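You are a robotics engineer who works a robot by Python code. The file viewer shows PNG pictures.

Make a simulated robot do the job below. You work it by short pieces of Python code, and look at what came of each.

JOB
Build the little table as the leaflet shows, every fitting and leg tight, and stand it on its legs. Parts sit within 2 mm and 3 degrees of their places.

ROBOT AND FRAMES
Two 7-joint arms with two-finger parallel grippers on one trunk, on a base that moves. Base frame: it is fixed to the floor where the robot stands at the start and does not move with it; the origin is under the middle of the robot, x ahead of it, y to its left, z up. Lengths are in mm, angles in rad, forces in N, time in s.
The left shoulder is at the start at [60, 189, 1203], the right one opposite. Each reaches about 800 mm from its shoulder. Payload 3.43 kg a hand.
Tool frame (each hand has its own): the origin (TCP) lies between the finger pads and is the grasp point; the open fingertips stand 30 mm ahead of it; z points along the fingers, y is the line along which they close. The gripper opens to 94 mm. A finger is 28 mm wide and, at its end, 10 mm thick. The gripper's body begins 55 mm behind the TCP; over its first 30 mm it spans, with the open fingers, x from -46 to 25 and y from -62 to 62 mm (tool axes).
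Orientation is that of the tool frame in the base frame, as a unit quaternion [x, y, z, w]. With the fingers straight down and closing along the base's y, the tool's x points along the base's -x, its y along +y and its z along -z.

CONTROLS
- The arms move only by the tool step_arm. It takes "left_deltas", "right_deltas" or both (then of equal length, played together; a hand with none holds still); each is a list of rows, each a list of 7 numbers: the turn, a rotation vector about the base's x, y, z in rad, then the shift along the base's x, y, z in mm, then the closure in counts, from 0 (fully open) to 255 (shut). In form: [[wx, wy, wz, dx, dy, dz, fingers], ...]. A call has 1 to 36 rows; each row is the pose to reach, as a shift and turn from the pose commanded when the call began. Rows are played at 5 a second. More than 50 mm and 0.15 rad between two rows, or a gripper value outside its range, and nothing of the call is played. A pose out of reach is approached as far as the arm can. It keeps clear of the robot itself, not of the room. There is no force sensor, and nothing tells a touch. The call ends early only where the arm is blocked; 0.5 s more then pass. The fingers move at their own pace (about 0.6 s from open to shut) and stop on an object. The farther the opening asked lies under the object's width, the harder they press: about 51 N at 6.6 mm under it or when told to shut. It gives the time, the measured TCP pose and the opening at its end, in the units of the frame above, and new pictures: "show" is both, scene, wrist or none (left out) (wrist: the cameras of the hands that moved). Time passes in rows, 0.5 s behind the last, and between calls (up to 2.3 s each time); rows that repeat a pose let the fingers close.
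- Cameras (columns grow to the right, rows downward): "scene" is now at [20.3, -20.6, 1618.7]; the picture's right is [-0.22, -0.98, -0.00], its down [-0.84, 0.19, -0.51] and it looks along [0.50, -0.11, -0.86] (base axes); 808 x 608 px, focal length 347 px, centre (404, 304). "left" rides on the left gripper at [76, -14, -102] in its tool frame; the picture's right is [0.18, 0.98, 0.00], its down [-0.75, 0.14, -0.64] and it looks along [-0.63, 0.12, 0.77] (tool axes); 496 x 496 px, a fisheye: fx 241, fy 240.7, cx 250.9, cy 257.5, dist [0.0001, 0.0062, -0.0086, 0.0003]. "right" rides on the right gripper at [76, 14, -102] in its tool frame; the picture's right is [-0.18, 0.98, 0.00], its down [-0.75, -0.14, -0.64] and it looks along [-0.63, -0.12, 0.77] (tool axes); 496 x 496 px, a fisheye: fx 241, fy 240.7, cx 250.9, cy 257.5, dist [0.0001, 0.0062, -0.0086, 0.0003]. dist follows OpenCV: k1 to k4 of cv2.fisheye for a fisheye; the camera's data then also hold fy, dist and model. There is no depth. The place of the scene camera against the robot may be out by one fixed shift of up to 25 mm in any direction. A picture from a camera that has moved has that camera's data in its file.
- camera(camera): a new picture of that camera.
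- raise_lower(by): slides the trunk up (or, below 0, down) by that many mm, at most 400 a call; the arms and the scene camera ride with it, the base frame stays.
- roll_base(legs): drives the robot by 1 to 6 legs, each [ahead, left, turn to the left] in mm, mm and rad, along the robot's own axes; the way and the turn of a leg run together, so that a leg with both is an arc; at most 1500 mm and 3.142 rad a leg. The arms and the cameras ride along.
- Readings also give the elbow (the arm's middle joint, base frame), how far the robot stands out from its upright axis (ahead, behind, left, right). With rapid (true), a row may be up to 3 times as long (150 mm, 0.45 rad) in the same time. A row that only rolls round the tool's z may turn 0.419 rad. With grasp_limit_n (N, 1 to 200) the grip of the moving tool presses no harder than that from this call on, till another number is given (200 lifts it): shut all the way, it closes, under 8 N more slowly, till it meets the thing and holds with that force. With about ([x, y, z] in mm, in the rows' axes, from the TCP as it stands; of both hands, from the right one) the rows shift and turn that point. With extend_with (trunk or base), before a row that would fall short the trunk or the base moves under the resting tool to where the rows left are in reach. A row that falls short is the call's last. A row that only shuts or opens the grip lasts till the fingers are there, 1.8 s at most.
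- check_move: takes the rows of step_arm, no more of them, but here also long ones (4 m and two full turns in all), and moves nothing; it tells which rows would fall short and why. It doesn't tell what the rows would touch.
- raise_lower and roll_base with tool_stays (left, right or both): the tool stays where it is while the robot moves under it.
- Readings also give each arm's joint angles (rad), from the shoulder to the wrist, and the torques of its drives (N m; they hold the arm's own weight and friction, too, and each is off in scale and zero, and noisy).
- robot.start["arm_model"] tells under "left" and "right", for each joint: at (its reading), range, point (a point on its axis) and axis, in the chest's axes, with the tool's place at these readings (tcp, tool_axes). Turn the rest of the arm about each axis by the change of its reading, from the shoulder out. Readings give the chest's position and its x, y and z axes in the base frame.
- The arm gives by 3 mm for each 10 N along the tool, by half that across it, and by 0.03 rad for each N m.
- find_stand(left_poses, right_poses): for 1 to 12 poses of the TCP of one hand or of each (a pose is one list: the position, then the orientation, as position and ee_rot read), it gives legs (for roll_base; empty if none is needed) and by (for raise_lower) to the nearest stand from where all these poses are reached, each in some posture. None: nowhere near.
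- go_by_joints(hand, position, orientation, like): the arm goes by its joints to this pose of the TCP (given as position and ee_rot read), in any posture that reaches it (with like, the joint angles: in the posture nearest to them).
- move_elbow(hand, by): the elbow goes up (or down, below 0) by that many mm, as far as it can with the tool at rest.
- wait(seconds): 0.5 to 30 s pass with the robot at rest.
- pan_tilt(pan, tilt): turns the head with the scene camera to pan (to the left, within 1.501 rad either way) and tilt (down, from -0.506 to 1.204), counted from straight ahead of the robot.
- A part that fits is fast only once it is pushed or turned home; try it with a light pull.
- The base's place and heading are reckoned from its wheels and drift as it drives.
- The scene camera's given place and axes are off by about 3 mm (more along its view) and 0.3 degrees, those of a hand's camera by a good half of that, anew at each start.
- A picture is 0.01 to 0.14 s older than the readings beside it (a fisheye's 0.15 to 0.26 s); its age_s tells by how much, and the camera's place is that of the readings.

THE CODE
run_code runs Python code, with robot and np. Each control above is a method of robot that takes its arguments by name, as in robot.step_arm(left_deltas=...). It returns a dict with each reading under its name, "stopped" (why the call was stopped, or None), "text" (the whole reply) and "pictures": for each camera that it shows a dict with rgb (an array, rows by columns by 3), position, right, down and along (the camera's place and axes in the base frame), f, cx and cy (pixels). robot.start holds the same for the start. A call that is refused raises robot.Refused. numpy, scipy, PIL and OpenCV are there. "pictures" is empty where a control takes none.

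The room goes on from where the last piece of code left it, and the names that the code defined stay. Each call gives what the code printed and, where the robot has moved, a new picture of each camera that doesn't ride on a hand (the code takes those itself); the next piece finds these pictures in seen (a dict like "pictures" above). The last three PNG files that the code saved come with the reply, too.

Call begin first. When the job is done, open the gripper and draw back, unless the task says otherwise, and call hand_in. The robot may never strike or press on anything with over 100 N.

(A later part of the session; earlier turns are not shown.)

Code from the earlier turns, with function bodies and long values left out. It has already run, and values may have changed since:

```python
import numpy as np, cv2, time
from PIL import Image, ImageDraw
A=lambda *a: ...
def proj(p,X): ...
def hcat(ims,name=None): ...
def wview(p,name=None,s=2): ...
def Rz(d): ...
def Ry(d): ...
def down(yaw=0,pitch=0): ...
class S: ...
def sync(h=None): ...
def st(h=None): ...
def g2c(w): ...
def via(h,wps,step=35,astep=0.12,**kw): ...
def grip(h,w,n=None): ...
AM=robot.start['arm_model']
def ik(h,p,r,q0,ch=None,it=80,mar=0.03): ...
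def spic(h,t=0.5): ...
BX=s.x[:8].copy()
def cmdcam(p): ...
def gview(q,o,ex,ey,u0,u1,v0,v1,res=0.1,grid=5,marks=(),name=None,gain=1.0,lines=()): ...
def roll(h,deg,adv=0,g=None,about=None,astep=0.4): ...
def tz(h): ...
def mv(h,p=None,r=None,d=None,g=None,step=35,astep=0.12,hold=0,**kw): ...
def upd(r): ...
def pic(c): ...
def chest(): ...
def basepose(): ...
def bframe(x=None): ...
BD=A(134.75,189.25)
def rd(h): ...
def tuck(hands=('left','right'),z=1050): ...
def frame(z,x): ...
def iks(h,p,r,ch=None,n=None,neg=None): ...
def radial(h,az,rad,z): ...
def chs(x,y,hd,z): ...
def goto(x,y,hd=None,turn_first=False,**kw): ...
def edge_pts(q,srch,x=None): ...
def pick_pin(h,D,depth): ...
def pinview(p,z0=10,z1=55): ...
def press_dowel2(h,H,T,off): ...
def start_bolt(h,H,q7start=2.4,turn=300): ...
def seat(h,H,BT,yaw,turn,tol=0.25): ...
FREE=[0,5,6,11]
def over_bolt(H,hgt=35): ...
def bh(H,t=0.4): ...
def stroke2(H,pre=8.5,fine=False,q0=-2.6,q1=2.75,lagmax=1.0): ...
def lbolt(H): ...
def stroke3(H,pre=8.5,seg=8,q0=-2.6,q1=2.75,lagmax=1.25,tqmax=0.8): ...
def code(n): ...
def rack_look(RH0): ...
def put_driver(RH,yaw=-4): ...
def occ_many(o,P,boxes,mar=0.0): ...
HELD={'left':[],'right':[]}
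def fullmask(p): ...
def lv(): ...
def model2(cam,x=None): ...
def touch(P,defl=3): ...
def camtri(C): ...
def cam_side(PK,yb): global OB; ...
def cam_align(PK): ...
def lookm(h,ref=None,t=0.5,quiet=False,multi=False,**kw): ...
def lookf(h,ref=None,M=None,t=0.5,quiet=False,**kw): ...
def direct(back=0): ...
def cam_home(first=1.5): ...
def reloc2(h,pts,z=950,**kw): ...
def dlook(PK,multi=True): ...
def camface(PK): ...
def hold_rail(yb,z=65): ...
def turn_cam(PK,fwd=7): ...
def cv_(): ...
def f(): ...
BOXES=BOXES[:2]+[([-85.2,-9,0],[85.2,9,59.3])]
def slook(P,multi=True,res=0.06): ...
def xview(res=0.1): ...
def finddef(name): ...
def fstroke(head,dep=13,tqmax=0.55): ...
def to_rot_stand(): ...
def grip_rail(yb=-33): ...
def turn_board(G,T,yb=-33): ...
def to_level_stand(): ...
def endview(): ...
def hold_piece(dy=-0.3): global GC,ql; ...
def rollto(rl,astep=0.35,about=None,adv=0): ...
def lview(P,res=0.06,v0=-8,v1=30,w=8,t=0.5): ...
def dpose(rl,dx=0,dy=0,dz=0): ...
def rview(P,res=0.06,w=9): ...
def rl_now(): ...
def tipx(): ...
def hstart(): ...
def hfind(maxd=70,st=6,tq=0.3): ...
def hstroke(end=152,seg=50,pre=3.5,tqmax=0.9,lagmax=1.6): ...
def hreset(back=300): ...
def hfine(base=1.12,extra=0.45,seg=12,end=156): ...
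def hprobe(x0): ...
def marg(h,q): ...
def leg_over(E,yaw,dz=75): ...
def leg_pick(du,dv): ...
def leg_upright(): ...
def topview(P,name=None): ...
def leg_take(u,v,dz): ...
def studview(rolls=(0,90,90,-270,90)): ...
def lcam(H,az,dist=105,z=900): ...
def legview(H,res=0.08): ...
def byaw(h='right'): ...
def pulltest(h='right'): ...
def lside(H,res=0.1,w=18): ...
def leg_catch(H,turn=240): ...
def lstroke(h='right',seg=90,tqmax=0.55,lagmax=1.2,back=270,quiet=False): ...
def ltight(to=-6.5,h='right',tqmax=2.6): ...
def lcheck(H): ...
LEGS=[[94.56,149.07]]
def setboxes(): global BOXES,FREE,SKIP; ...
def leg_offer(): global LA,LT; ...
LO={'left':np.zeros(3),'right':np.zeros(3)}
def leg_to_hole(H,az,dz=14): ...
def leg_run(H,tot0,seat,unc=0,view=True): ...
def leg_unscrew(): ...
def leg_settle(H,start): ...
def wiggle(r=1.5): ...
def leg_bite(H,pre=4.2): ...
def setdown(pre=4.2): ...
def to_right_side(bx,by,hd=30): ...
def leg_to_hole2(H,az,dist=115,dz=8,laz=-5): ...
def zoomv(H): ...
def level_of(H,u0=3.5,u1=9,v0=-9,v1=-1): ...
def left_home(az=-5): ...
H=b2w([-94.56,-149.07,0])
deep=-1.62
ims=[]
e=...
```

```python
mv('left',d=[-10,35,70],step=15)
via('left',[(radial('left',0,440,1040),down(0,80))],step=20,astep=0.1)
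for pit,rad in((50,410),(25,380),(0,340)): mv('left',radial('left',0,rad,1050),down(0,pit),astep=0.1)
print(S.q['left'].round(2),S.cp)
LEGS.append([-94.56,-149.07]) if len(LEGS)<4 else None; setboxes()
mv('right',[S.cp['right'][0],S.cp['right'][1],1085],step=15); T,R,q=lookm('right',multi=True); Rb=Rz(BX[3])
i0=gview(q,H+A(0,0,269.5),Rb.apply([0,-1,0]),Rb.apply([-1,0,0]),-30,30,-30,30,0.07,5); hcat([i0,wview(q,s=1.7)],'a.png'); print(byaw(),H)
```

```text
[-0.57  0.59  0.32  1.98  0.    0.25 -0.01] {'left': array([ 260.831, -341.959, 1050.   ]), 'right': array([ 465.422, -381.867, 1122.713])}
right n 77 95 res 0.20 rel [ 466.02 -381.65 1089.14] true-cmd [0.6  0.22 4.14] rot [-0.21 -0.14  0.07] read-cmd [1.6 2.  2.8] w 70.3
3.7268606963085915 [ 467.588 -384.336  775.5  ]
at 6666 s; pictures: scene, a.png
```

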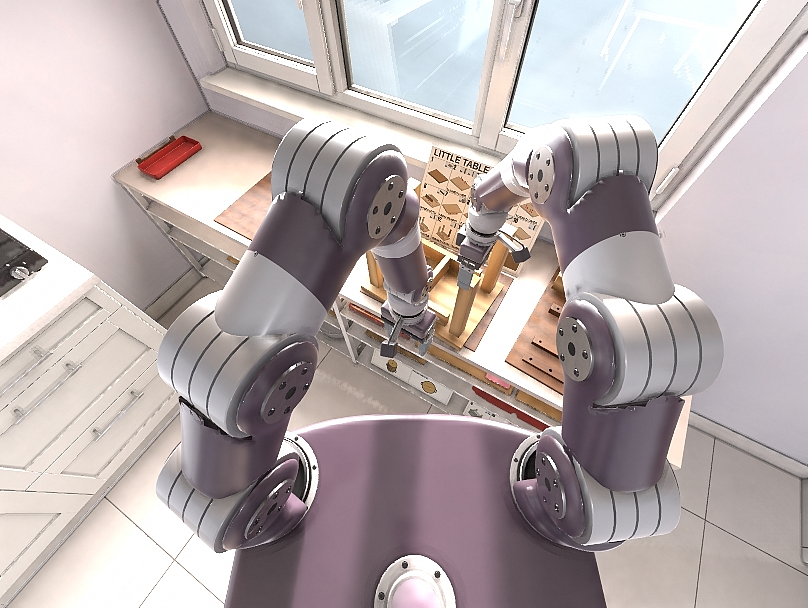

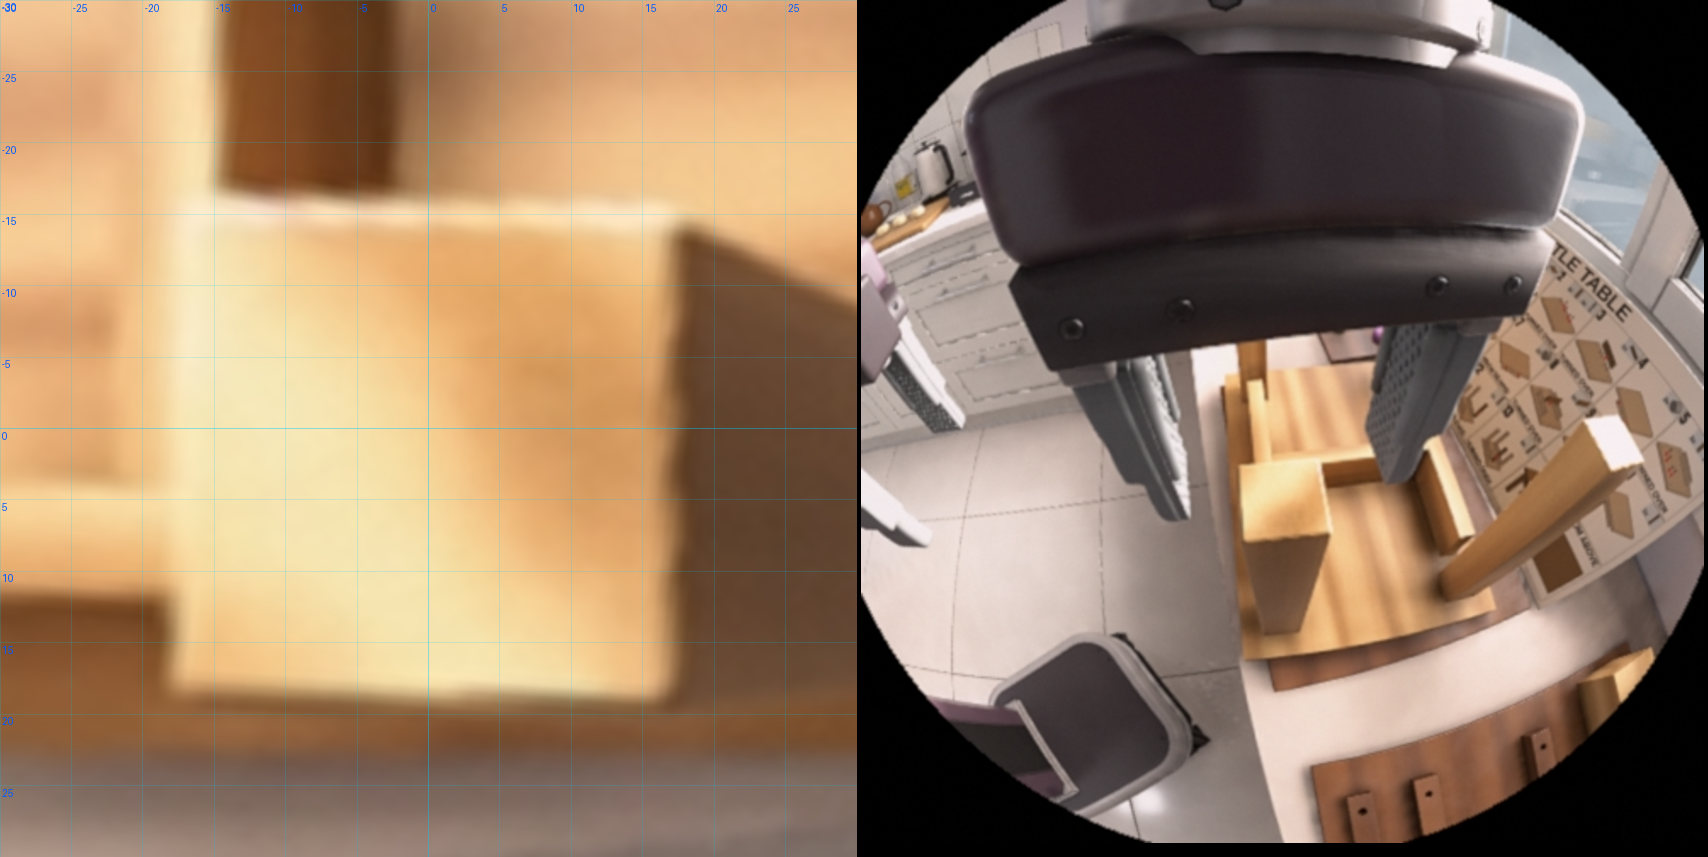

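```python
def ltight(to=-6.5,h='right',tqmax=2.6):
    log=[]
    while byaw(h)>to+0.05:
        roll(h,min(1.5,byaw(h)-to),astep=0.05); log.append((round(byaw(h),1),round(tz(h),1),round(S.tq[h][6],2),S.w[h]))
        if abs(S.tq[h][6])>tqmax: break
    print(log); log=[]
    for i in range(5):
        roll(h,-1.3,astep=0.05); log.append((round(byaw(h),1),round(tz(h),1),round(S.tq[h][6],2)))
        if S.tq[h][6]<0.42: break
    print(log)
roll('right',byaw()+1.0); mv('right',d=[0.3,-2.4,0]); mv('right',[S.cp['right'][0],S.cp['right'][1],1008],g=g2c(60),step=12); print(grip('right',0,200),rd('right'))
ltight(-8.5); i0,q=lcheck(H); i0.save('a.png')
```

```text
40.0 dev(tool) [-2.2 -1.2 -2. ] tq7 0.15 lag 0.1 q7 -0.83
[(-2.5, -1.4, 0.8, 40.0), (-4.0, -2.3, 1.35, 40.0), (-5.5, -3.3, 1.74, 40.1), (-7.0, -3.7, 1.91, 40.2), (-8.5, -3.9, 2.06, 40.6)]
[(-7.2, -2.4, 1.44), (-5.9, -1.1, 0.7), (-4.6, -0.7, 0.45), (-3.3, -0.3, 0.27)]
right n 60 80 res 0.20 rel [ 468.22 -384.13 1082.4 ] true-cmd [2.5  0.14 4.4 ] rot [-0.45  0.22  0.4 ] read-cmd [1.3 1.2 1.8] w 70.1
at 6677 s; pictures: scene, a.png
```

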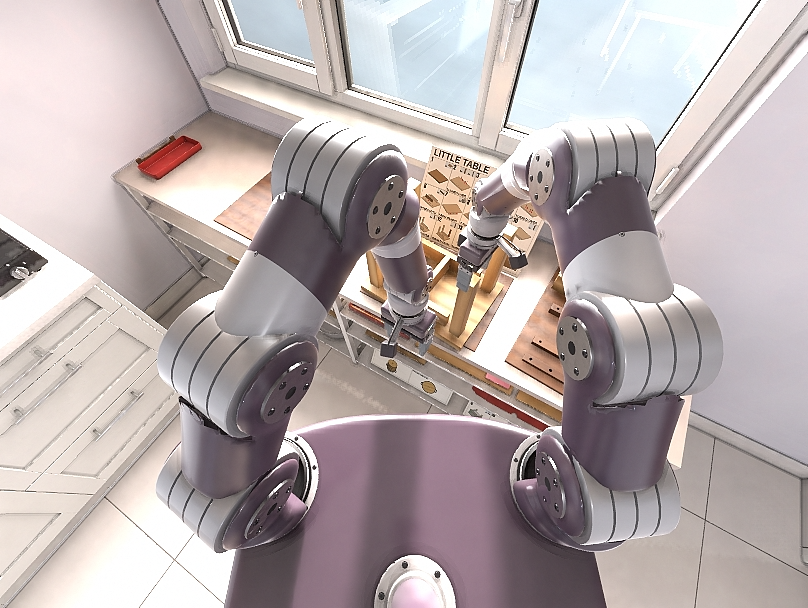

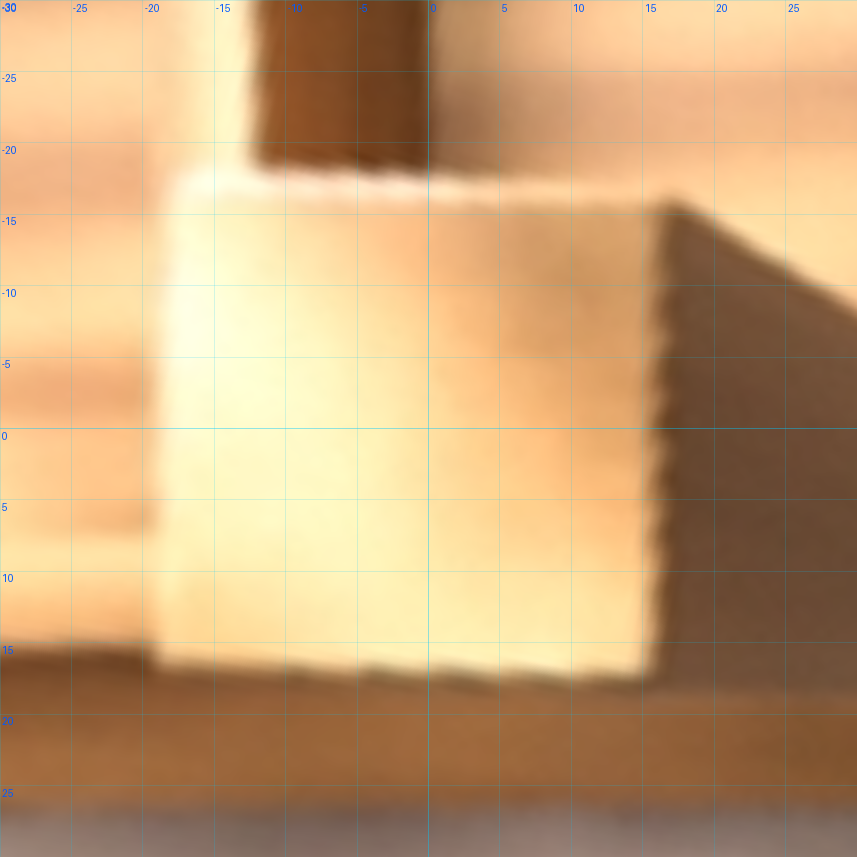

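```python
import os,glob
print(os.getcwd()); fs=sorted(glob.glob('*.png'),key=os.path.getmtime); print(len(fs), fs[:60])
import types
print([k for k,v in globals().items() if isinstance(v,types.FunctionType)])
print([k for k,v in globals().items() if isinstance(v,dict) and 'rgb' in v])
ps=pic('scene'); Image.fromarray(ps['rgb']).resize((1616,1216),Image.LANCZOS).save('s.png')
print(basepose(),chest())
```

```text
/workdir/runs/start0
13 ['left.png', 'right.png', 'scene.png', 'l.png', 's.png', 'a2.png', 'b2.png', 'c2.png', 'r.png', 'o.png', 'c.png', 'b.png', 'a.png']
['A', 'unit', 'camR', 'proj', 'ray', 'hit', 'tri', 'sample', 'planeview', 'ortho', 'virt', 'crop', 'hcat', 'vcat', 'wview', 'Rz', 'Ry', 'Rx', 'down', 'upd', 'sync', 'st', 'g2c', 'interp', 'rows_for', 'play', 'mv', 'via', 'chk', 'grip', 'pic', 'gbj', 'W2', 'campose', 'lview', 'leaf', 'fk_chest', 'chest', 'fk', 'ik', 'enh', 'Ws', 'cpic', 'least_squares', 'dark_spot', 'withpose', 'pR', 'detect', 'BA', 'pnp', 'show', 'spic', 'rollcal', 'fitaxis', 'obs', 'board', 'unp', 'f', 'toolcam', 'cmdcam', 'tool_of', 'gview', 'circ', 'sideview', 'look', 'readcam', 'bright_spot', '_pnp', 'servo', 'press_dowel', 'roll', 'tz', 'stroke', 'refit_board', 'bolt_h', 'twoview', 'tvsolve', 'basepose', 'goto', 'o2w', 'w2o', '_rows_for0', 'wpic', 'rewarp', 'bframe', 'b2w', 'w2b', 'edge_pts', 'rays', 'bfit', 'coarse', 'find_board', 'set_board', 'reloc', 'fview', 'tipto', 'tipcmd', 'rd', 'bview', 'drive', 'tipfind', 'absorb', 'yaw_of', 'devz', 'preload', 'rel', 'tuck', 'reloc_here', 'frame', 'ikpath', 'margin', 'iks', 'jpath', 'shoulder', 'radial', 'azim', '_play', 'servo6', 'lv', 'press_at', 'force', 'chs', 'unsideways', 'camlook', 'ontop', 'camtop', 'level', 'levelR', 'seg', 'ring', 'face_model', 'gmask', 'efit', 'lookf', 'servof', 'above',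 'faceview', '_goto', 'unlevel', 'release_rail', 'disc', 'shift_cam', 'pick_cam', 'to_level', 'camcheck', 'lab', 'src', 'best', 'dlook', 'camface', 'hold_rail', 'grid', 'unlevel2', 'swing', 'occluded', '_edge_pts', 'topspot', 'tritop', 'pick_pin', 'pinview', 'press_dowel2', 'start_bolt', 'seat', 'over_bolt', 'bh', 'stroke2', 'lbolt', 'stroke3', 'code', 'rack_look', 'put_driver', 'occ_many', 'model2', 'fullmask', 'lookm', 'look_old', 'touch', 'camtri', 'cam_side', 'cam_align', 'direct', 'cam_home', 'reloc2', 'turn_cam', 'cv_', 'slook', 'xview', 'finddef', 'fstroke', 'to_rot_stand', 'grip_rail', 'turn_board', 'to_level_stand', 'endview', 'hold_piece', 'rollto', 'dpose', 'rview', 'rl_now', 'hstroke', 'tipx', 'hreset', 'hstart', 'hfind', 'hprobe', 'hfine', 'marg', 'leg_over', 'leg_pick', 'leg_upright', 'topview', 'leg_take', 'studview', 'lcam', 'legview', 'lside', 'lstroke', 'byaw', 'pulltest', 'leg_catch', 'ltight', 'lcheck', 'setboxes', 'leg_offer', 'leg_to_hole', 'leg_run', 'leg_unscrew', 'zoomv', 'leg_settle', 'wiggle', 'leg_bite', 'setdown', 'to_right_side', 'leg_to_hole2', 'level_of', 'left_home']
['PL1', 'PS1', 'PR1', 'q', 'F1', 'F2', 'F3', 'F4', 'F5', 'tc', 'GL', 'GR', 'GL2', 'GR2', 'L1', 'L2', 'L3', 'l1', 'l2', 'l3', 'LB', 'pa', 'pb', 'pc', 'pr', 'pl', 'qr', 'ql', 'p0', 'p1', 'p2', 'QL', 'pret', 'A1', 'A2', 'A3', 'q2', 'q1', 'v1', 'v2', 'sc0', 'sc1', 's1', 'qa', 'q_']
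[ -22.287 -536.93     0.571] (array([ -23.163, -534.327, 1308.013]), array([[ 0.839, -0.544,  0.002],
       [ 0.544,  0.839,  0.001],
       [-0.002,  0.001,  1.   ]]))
at 6677 s; pictures: s.png
```

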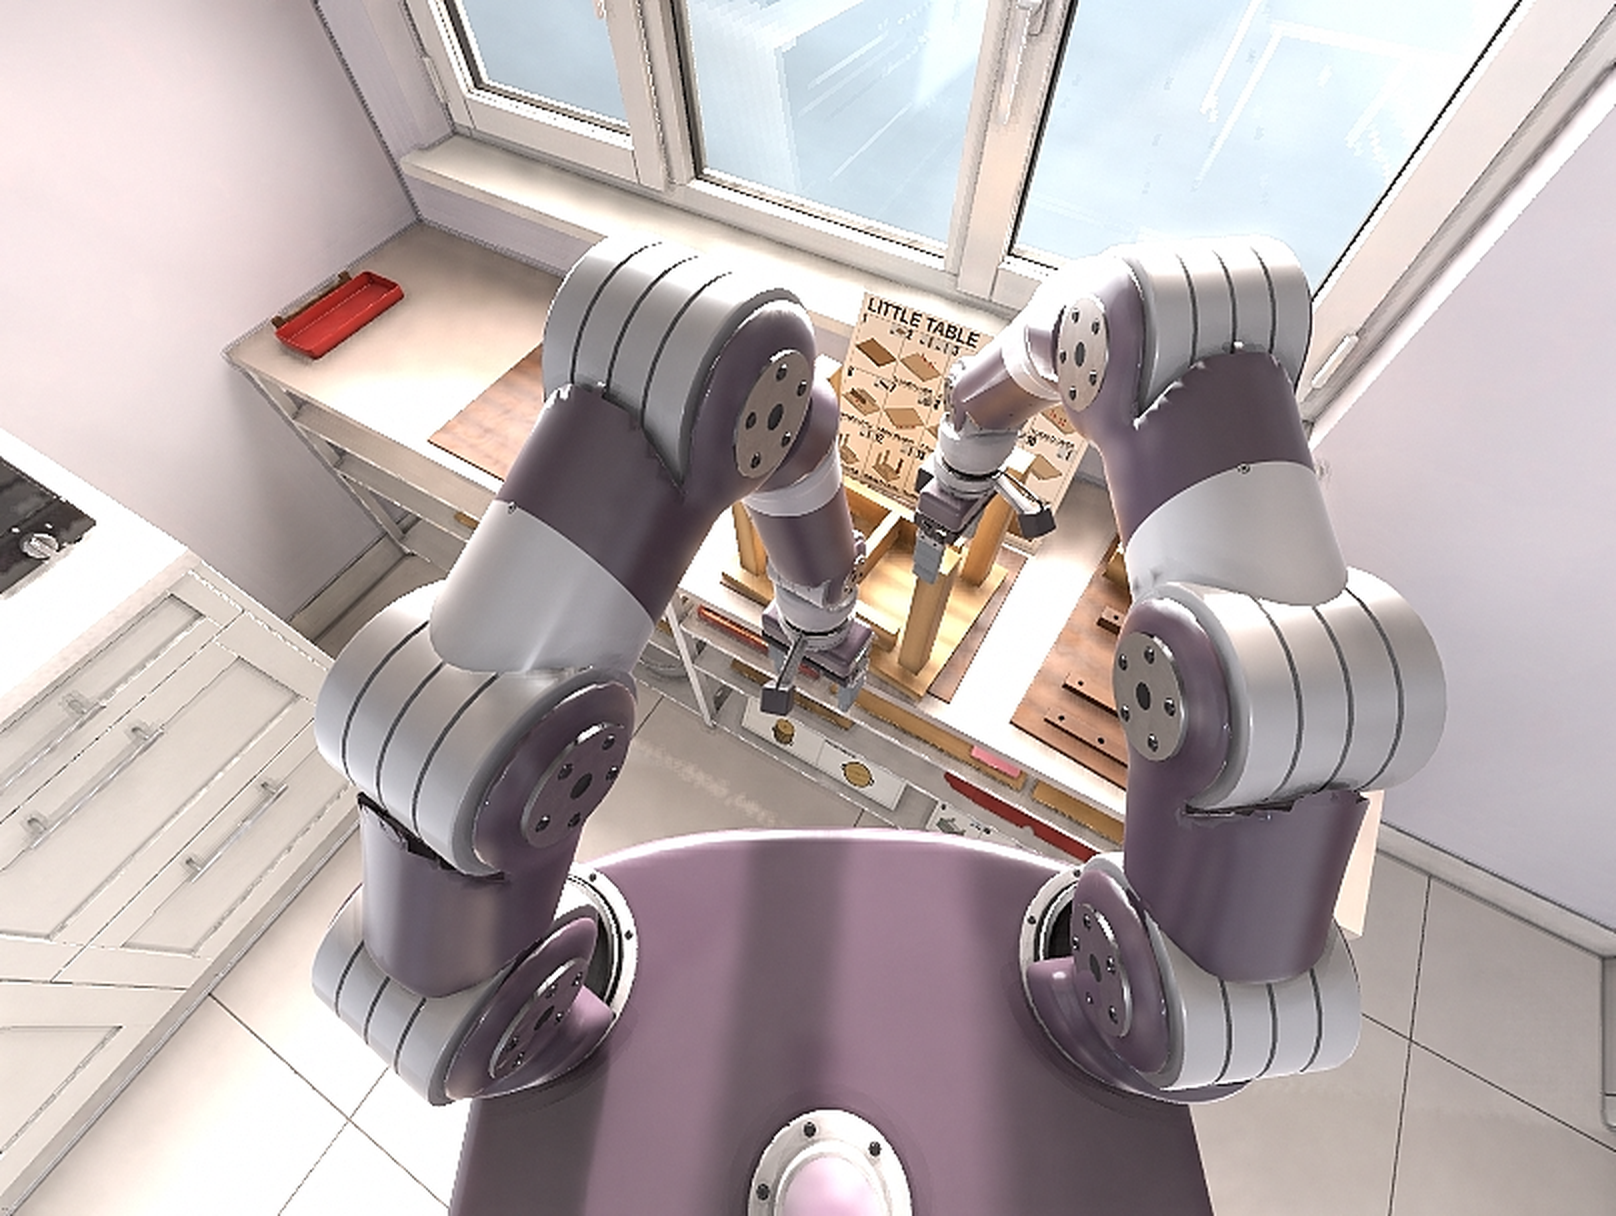

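```python
for f in ('a2.png','b2.png','c2.png'):
    im=Image.open(f); print(im.size); im.save('x'+f)
```

```text
(1346, 792)
(1346, 792)
(1346, 792)
at 6677 s; pictures: xa2.png, xb2.png, xc2.png
```

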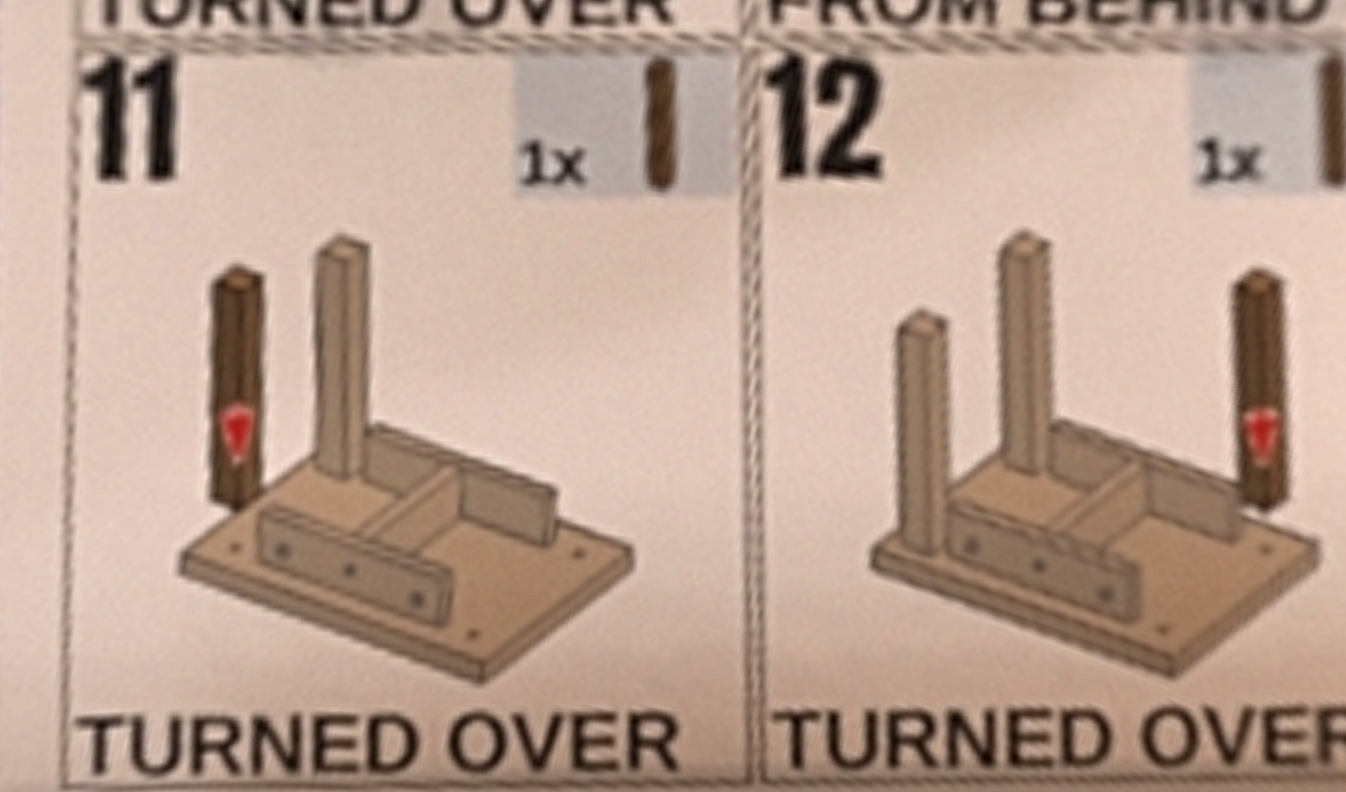

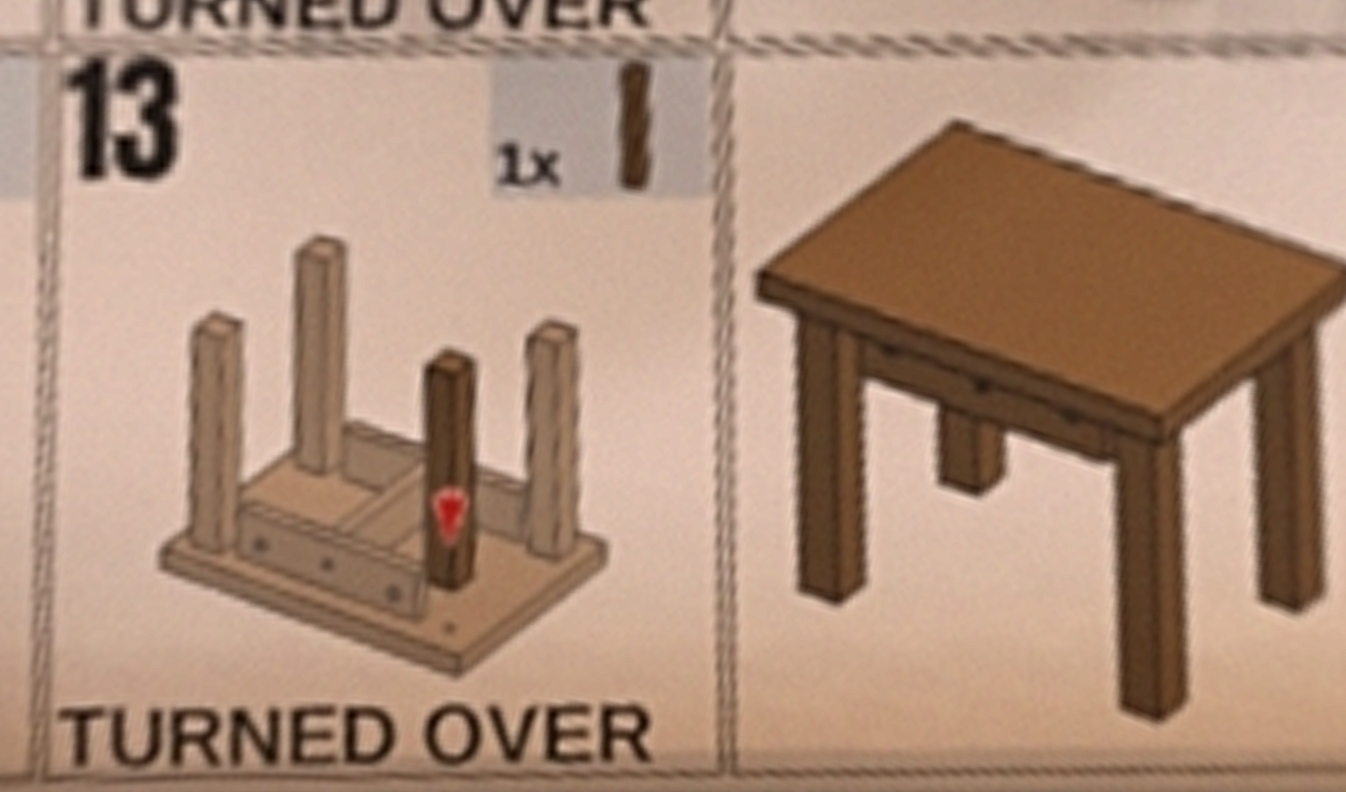

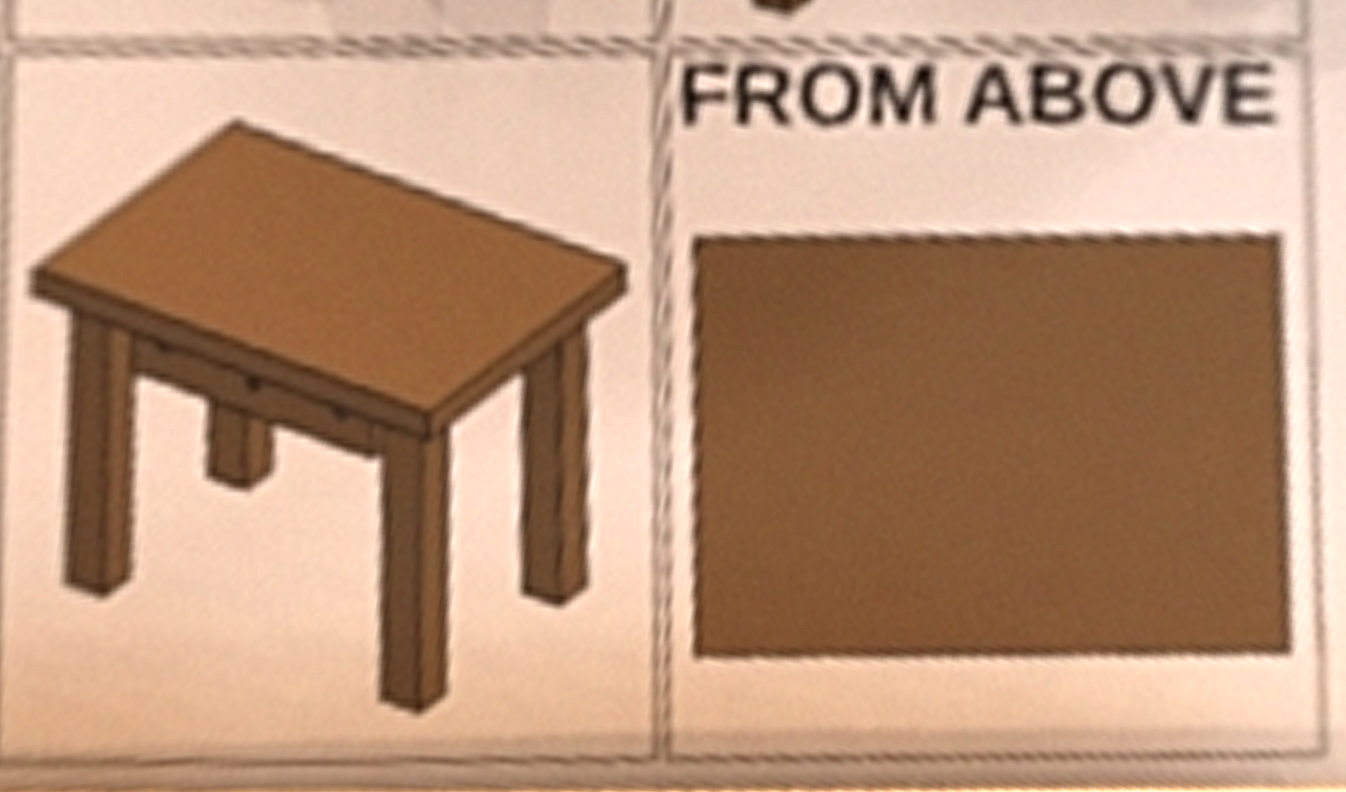

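```python
LX,LY=94.56,149.07
ZG=65.
def tposes(C,th,yaw=None,zg=None):
    """hand poses for table whose grip-line midpoint is at C, turned th about its long axis"""
    yaw=BX[3] if yaw is None else yaw
    T=Rz(yaw)*Ry(th)
    return {'left':(A(C)+T.apply([-LX,LY,0]),T*frame([0,-1,0],[0,0,1])),'right':(A(C)+T.apply([LX,-LY,0]),T*frame([0,1,0],[0,0,1]))}
C0=A(BX[0],BX[1],BX[2]+ZG)
def fpath():
    P=[(C0,0),(C0+A(0,0,60),0),(A(510,-237,960),0),(A(500,-237,1030),0)]
    P+=[(A(500,-237,1030),t) for t in range(15,181,15)]
    P+=[(A(590,-240,1010),180),(A(590,-240,956),180)]
    return P
for cz in (1200,1300,1400):
    ch=chs(100,-219,BX[3],cz)
    for h in('left','right'):
        P,R=tposes(C0,0)[h]
        sols=iks(h,P,R,ch)
        print(cz,h,[s.round(2) for s in sols])
        for s in sols:
            q=s; Q=[]; E=0
            for C,t in fpath():
                P,R=tposes(C,t)[h]; q,e,ea=ik(h,P,R,q,ch,it=40); Q.append(q); E=max(E,e+ea)
            Q=A(Q); print('   err %.1f'%E,'min',Q.min(0).round(2),'max',Q.max(0).round(2))
print(S.q)
```

```text
1200 left [array([ 0.48,  1.4 ,  1.11,  0.26, -2.02, -1.74, -2.8 ])]
   err 12.5 min [ 0.3   0.32 -0.3   0.15 -2.14 -1.84 -2.97] max [ 0.58  2.14  1.44  1.61 -1.7  -1.68  1.14]
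1200 right []
1300 left [array([ 0.48,  2.18,  0.36,  0.08, -2.  , -1.8 , -2.67])]
   err 63.8 min [ 0.3   0.64 -0.29  0.18 -2.15 -1.84 -2.97] max [ 0.58  2.26  1.52  1.29 -1.73 -1.64  1.04]
1300 right []
1400 left []
1400 right []
{'left': array([-0.569,  0.588,  0.319,  1.979,  0.005,  0.248, -0.009]), 'right': array([-0.11 ,  0.632,  0.426,  1.454,  0.003,  0.628, -0.791])}
at 6677 s; pictures: none, as the robot has not moved
```

```python
print(A(AM['right']['point']).round(0)); print(A(AM['right']['axis']).round(2)); print(AM['right']['at'],AM['right']['tcp'])
def sol_in(h,P,R,ch,q7s=(-2.7,2.7)):
    out=[]; s=-1 if h=='left' else 1
    for q7 in q7s:
        q,e,ea=ik(h,P,R,[0.4,1.0,0.6,0.8,2.0*s,-1.7,q7],ch,it=60)
        if e<1 and ea<0.3: out.append(q)
    return out
for bx in (100,130):
  for by in (-219,-280):
    for cz in (1000,1075,1150):
        ch=chs(bx,by,BX[3],cz)
        for h in('left','right'):
            P,R=tposes(C0,0)[h]
            print(bx,by,cz,h,[s.round(2) for s in sol_in(h,P,R,ch)])
```

```text
[[  59. -187.  -99.]
 [  59. -187.    1.]
 [  75. -237.  151.]
 [ 118. -364.  242.]
 [ 141. -434.  186.]
 [ 171. -525.   29.]
 [ 171. -525.  -41.]]
[[ 0.   -0.   -1.  ]
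 [ 0.95  0.32  0.  ]
 [ 0.95  0.32  0.  ]
 [ 0.95  0.32  0.  ]
 [ 0.16 -0.49 -0.86]
 [ 0.95  0.32  0.  ]
 [ 0.   -0.   -1.  ]]
[1.24931, 0.34016, 0.41609, 1.84307, -0.00052, 0.54175, -1.24896] [171.6, -525.4, -175.9]
100 -219 1000 left [array([ 0.48,  0.51,  1.21,  1.08, -2.02, -1.73, -2.83])]
100 -219 1000 right []
100 -219 1075 left [array([ 0.48,  0.79,  1.22,  0.84, -2.03, -1.71, -2.87])]
100 -219 1075 right []
100 -219 1150 left [array([ 0.48,  1.13,  1.13,  0.58, -2.03, -1.7 , -2.88])]
100 -219 1150 right []
100 -280 1000 left [array([ 0.62,  0.61,  1.09,  1.02, -2.15, -1.81, -2.8 ])]
100 -280 1000 right []
100 -280 1075 left [array([ 0.62,  0.89,  1.09,  0.8 , -2.16, -1.78, -2.84])]
100 -280 1075 right []
100 -280 1150 left [array([ 0.62,  1.23,  0.97,  0.59, -2.16, -1.77, -2.85])]
100 -280 1150 right []
130 -219 1000 left [array([ 0.52,  0.43,  1.27,  1.16, -2.07, -1.71, -2.89])]
130 -219 1000 right []
130 -219 1075 left [array([ 0.52,  0.69,  1.36,  0.84, -2.07, -1.69, -2.92])]
130 -219 1075 right []
130 -219 1150 left [array([ 0.52,  1.05,  1.31,  0.53, -2.07, -1.7 , -2.91])]
130 -219 1150 right []
130 -280 1000 left [array([ 0.67,  0.54,  1.16,  1.1 , -2.21, -1.78, -2.86])]
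130 -280 1000 right []
130 -280 1075 left [array([ 0.67,  0.81,  1.17,  0.86, -2.22, -1.75, -2.9 ])]
130 -280 1075 right []
130 -280 1150 left [array([ 0.67,  1.15,  1.1 ,  0.59, -2.22, -1.75, -2.9 ])]
130 -280 1150 right []
at 6677 s; pictures: none, as the robot has not moved
```

```python
def sol_in(h,P,R,ch):
    out=[]
    for s in(-1,1):
      for q7 in (-2.5,2.5):
        q,e,ea=ik(h,P,R,[0.4,1.0,0.6,0.8,2.0*s,-1.7,q7],ch,it=60)
        if e<1 and ea<0.3 and not any(np.abs(q[4:]-o[4:]).max()<0.5 for o in out): out.append(q)
    return out
for bx in (100,130):
  for by in (-219,-260):
    for cz in (950,1025,1100):
        ch=chs(bx,by,BX[3],cz)
        for h in('left','right'):
            P,R=tposes(C0,0)[h]
            print(bx,by,cz,h,[s.round(2) for s in sol_in(h,P,R,ch)])
```

```text
100 -219 950 left [array([ 0.48,  0.35,  1.17,  1.21, -2.01, -1.76, -2.77])]
100 -219 950 right [array([ 0.32,  1.11,  0.48,  0.66, -1.78, -1.82, -2.28])]
100 -219 1025 left [array([ 0.48,  0.59,  1.23,  0.99, -2.03, -1.72, -2.84])]
100 -219 1025 right [array([ 0.32,  1.38,  0.36,  0.55, -1.79, -1.81, -2.32])]
100 -219 1100 left [array([ 0.48,  0.9 ,  1.21,  0.75, -2.03, -1.7 , -2.88])]
100 -219 1100 right [array([ 0.32,  1.9 , -0.08,  0.41, -1.77, -1.82, -2.25])]
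100 -260 950 left [array([ 0.58,  0.42,  1.1 ,  1.17, -2.1 , -1.81, -2.75])]
100 -260 950 right [array([ 0.25,  1.02,  0.58,  0.69, -1.73, -1.76, -2.31])]
100 -260 1025 left [array([ 0.58,  0.65,  1.16,  0.95, -2.12, -1.77, -2.82])]
100 -260 1025 right [array([ 0.25,  1.29,  0.48,  0.57, -1.74, -1.75, -2.36])]
100 -260 1100 left [array([ 0.58,  0.96,  1.12,  0.73, -2.12, -1.75, -2.86])]
100 -260 1100 right [array([ 0.25,  1.69,  0.17,  0.47, -1.74, -1.75, -2.35])]
130 -219 950 left [array([ 0.52,  0.27,  1.22,  1.31, -2.06, -1.74, -2.83])]
130 -219 950 right [array([ 0.34,  0.95,  0.65,  0.76, -1.81, -1.81, -2.38])]
130 -219 1025 left [array([ 0.52,  0.51,  1.29,  1.07, -2.07, -1.7 , -2.91])]
130 -219 1025 right [array([ 0.34,  1.2 ,  0.58,  0.62, -1.83, -1.8 , -2.43])]
130 -219 1100 left [array([ 0.52,  0.81,  1.34,  0.75, -2.07, -1.69, -2.93])]
130 -219 1100 right [array([ 0.34,  1.56,  0.35,  0.51, -1.83, -1.8 , -2.44])]
130 -260 950 left [array([ 0.62,  0.34,  1.16,  1.26, -2.16, -1.79, -2.82])]
130 -260 950 right [array([ 0.26,  0.87,  0.73,  0.79, -1.76, -1.75, -2.4 ])]
130 -260 1025 left [array([ 0.62,  0.58,  1.22,  1.03, -2.17, -1.75, -2.89])]
130 -260 1025 right [array([ 0.26,  1.12,  0.68,  0.65, -1.77, -1.74, -2.46])]
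130 -260 1100 left [array([ 0.62,  0.88,  1.2 ,  0.79, -2.18, -1.72, -2.92])]
130 -260 1100 right [array([ 0.26,  1.46,  0.49,  0.51, -1.78, -1.74, -2.48])]
at 6677 s; pictures: none, as the robot has not moved
```

```python
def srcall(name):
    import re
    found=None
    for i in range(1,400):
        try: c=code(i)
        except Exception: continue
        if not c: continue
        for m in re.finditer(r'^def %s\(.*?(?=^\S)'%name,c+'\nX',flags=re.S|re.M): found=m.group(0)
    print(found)
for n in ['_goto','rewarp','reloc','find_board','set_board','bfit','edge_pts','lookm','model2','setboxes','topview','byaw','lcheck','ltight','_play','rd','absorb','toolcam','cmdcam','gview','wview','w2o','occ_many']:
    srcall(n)
print(BOXES); print(LEGS); print(HELD,LO)
```

```text
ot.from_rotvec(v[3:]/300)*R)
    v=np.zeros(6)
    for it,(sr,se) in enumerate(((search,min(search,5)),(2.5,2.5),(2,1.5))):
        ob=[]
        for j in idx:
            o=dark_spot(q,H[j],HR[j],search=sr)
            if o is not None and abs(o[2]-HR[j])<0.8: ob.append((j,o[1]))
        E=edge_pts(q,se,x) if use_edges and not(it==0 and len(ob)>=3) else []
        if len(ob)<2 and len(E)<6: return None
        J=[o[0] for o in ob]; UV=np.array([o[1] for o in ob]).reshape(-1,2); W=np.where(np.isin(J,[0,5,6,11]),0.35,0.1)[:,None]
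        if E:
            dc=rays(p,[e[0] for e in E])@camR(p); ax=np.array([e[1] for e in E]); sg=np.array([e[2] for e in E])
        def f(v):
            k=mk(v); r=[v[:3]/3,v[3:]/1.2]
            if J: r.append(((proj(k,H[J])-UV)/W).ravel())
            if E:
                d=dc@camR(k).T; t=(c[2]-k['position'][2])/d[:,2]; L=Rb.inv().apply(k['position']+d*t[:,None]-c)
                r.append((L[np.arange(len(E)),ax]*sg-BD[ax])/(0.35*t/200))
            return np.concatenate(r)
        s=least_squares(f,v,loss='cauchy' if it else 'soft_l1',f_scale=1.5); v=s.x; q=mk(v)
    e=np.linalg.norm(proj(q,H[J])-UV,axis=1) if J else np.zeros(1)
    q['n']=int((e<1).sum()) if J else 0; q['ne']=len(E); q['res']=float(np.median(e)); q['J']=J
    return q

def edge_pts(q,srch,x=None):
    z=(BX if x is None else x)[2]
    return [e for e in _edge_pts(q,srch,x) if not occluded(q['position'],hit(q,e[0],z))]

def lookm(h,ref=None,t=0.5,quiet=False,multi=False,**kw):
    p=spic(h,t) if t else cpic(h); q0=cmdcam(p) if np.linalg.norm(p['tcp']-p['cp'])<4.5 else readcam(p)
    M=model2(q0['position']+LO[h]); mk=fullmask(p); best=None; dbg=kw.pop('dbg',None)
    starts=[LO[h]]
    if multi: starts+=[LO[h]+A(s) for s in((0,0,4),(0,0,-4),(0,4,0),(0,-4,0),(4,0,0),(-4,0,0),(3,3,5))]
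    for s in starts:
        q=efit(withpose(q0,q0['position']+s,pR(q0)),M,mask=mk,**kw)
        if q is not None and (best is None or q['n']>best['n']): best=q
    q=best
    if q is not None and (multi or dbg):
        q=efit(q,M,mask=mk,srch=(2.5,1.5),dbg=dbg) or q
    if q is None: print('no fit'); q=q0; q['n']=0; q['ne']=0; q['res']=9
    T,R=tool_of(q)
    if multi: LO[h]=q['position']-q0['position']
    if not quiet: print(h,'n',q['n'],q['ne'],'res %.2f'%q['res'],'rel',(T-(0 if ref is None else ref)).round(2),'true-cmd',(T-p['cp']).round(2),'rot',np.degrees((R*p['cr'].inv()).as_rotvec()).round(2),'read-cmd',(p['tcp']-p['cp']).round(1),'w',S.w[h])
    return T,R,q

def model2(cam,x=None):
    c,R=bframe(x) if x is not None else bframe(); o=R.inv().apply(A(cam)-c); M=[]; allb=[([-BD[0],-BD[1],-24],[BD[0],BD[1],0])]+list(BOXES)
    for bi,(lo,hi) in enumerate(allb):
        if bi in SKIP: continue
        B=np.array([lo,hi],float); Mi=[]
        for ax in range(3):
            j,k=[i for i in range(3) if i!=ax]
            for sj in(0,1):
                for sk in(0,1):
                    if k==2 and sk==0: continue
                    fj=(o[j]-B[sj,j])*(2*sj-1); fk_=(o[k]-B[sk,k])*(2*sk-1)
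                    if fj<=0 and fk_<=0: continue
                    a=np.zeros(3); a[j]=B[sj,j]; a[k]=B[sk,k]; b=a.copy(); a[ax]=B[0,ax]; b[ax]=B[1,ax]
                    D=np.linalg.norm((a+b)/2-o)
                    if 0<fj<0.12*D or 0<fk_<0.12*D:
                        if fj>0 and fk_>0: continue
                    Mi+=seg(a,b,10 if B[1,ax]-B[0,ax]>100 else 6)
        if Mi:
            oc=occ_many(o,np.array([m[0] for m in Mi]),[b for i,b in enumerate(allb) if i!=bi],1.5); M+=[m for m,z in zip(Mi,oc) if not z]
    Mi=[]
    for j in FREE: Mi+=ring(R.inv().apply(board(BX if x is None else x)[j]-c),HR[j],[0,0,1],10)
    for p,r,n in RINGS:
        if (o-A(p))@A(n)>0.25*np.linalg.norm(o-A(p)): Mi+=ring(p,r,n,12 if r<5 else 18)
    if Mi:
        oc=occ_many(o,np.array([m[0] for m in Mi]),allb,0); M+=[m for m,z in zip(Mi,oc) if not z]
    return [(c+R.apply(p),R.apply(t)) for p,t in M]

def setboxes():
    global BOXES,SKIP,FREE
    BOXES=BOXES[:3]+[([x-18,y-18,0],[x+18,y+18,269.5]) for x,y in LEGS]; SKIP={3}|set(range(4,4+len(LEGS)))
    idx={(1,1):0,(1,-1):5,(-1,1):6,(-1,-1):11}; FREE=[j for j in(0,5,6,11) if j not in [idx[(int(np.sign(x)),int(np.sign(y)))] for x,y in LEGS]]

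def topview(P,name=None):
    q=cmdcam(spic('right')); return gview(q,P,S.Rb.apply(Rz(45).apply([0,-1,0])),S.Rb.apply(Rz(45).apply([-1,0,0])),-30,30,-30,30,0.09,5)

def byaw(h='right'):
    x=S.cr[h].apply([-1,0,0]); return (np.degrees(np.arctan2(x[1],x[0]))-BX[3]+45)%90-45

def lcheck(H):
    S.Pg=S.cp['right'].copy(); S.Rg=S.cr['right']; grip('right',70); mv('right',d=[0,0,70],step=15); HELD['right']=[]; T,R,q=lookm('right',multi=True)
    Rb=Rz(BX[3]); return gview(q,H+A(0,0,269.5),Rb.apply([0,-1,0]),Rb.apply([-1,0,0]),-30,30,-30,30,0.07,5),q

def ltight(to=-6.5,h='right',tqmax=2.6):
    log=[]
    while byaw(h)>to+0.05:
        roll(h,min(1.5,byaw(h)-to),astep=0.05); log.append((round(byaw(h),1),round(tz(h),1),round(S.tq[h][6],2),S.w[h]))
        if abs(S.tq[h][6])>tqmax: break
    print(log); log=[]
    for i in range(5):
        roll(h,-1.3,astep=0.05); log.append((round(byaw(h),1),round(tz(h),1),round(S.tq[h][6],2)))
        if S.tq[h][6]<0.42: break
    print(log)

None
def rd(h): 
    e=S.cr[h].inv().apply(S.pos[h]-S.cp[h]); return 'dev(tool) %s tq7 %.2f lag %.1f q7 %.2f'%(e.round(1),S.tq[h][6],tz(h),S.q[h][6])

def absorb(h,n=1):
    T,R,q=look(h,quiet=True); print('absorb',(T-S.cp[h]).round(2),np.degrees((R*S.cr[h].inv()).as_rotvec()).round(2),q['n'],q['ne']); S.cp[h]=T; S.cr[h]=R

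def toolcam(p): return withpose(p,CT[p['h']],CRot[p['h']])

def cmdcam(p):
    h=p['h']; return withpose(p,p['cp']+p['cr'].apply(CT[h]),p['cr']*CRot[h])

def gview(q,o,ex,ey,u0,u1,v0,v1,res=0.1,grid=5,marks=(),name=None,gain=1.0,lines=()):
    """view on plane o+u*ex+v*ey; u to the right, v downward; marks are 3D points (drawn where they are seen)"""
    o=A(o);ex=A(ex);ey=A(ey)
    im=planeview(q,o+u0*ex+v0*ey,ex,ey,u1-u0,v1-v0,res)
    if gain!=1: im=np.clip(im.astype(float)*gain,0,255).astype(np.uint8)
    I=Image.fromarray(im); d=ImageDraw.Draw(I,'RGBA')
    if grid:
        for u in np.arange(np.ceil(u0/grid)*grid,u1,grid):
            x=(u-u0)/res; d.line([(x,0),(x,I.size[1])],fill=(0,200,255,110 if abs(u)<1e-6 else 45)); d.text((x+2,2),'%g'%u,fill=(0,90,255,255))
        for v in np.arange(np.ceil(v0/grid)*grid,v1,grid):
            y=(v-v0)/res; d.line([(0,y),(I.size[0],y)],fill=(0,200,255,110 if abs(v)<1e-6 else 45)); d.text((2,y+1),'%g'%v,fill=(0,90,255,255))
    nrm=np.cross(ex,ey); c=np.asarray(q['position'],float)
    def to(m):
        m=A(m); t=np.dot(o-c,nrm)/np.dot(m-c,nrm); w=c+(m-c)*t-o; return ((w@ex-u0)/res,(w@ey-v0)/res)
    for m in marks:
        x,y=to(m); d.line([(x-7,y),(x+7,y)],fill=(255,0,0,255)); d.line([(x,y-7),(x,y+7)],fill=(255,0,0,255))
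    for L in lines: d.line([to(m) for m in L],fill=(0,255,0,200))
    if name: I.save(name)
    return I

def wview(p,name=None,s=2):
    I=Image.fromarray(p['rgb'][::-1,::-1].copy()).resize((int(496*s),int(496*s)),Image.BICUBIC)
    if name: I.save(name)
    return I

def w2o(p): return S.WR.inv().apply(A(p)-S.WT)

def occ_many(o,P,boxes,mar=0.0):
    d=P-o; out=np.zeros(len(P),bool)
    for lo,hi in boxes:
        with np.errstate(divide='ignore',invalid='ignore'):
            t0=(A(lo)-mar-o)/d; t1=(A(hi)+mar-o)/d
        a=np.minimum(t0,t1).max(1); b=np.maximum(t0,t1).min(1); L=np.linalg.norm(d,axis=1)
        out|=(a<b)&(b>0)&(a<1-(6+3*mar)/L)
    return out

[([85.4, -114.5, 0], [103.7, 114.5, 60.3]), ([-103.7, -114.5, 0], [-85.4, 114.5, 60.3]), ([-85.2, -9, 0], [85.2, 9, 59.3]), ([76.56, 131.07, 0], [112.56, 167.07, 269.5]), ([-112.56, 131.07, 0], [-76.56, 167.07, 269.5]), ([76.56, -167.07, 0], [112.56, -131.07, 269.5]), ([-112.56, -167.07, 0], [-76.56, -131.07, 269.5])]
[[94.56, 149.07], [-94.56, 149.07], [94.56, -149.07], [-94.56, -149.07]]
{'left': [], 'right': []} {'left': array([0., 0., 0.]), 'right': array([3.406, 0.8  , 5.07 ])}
at 6677 s; pictures: none, as the robot has not moved
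```

```python
mv('right',d=[0,0,55],step=20)
mv('left',[S.cp['left'][0],S.cp['left'][1],1120])
tuck(('right','left'),1130)
print(S.q)
goto(40,-216.5,BX[3])
LO['right']=np.zeros(3); LO['left']=np.zeros(3)
st()
```

```text
{'left': array([ 0.024,  0.295,  0.286,  2.162,  0.016,  0.393, -0.04 ]), 'right': array([ 0.049,  0.134,  0.564,  1.984, -0.009,  0.454, -0.04 ])}
base [  31.958 -214.306   -0.082] chest [-103.0, -206.3, 1307.4]
left pos [ 407.461  -42.495 1132.013] err [ 0. -0.  0.] rerr(deg) [-0. -0. -0.] w 69.8 q [ 0.02  0.29  0.28  2.16  0.    0.39 -0.03] tq [ 0.2 -6.  -4.8 -3.4 -0.1  0.1  0. ] t 6687.6
right pos [ 383.59  -440.834 1132.913] err [ 0. -0.  0.] rerr(deg) [-0.  0.  0.] w 70.1 q [ 0.05  0.13  0.56  1.98 -0.01  0.45 -0.04] tq [ 0.5 -9.5 -6.  -3.  -0.3 -0.1  0.1] t 6687.6
at 6688 s; pictures: scene
```

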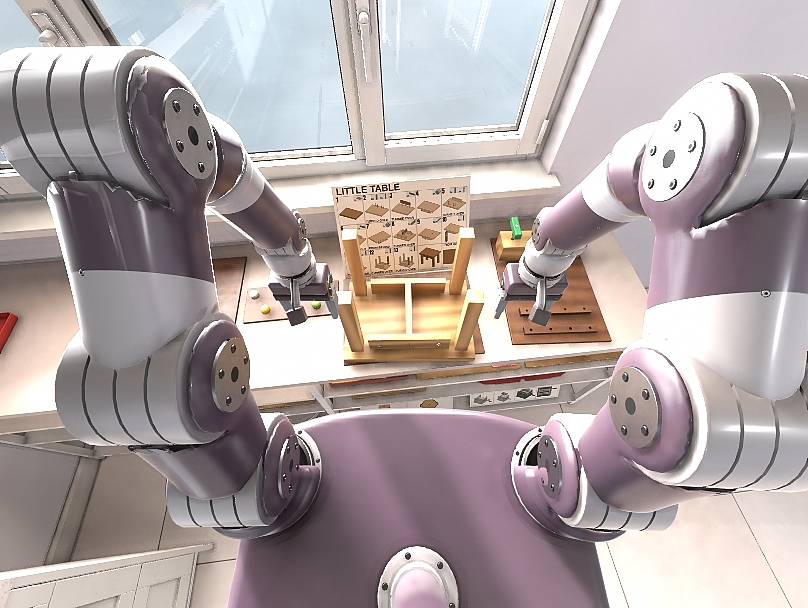

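```python
goto(90,-218.5,BX[3],turn_first=True)
mv('right',[500,-330,1125],down(BX[3],0)); v1=spic('right')
mv('right',[540,-470,1125],down(BX[3],0)); v2=spic('right')
mv('left',[500,-130,1125],down(BX[3],0)); v3=spic('left')
mv('left',[520,0,1125],down(BX[3],0)); v4=spic('left')
def draw_table(q,I=None,s=2,flip=True,T=None,boxes=None):
    c,R=bframe() if T is None else T
    I=Image.fromarray(q['rgb']).resize((q['rgb'].shape[1]*s,q['rgb'].shape[0]*s),Image.BICUBIC); d=ImageDraw.Draw(I,'RGBA')
    for lo,hi in [([-BD[0],-BD[1],-24],[BD[0],BD[1],0])]+list(BOXES if boxes is None else boxes):
        B=np.array([lo,hi],float)
        for ax in range(3):
            j,k=[i for i in range(3) if i!=ax]
            for sj in(0,1):
                for sk in(0,1):
                    P=np.zeros((12,3)); P[:,j]=B[sj,j]; P[:,k]=B[sk,k]; P[:,ax]=np.linspace(B[0,ax],B[1,ax],12)
                    uv=(proj(q,c+R.apply(P))+.5)*s; uv=uv[uv[:,0]>-500]
                    if len(uv)>1: d.line([tuple(u) for u in uv],fill=(0,255,0,130))
    return I.rotate(180) if flip else I
hcat([draw_table(cmdcam(v1)),draw_table(cmdcam(v2))],'a.png'); hcat([draw_table(cmdcam(v4)),draw_table(cmdcam(v3))],'b.png')
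```

```text
base [  90.186 -219.656   -0.047] chest [-52.9, -240.4, 1307.6]
at 6698 s; pictures: scene, a.png, b.png
```

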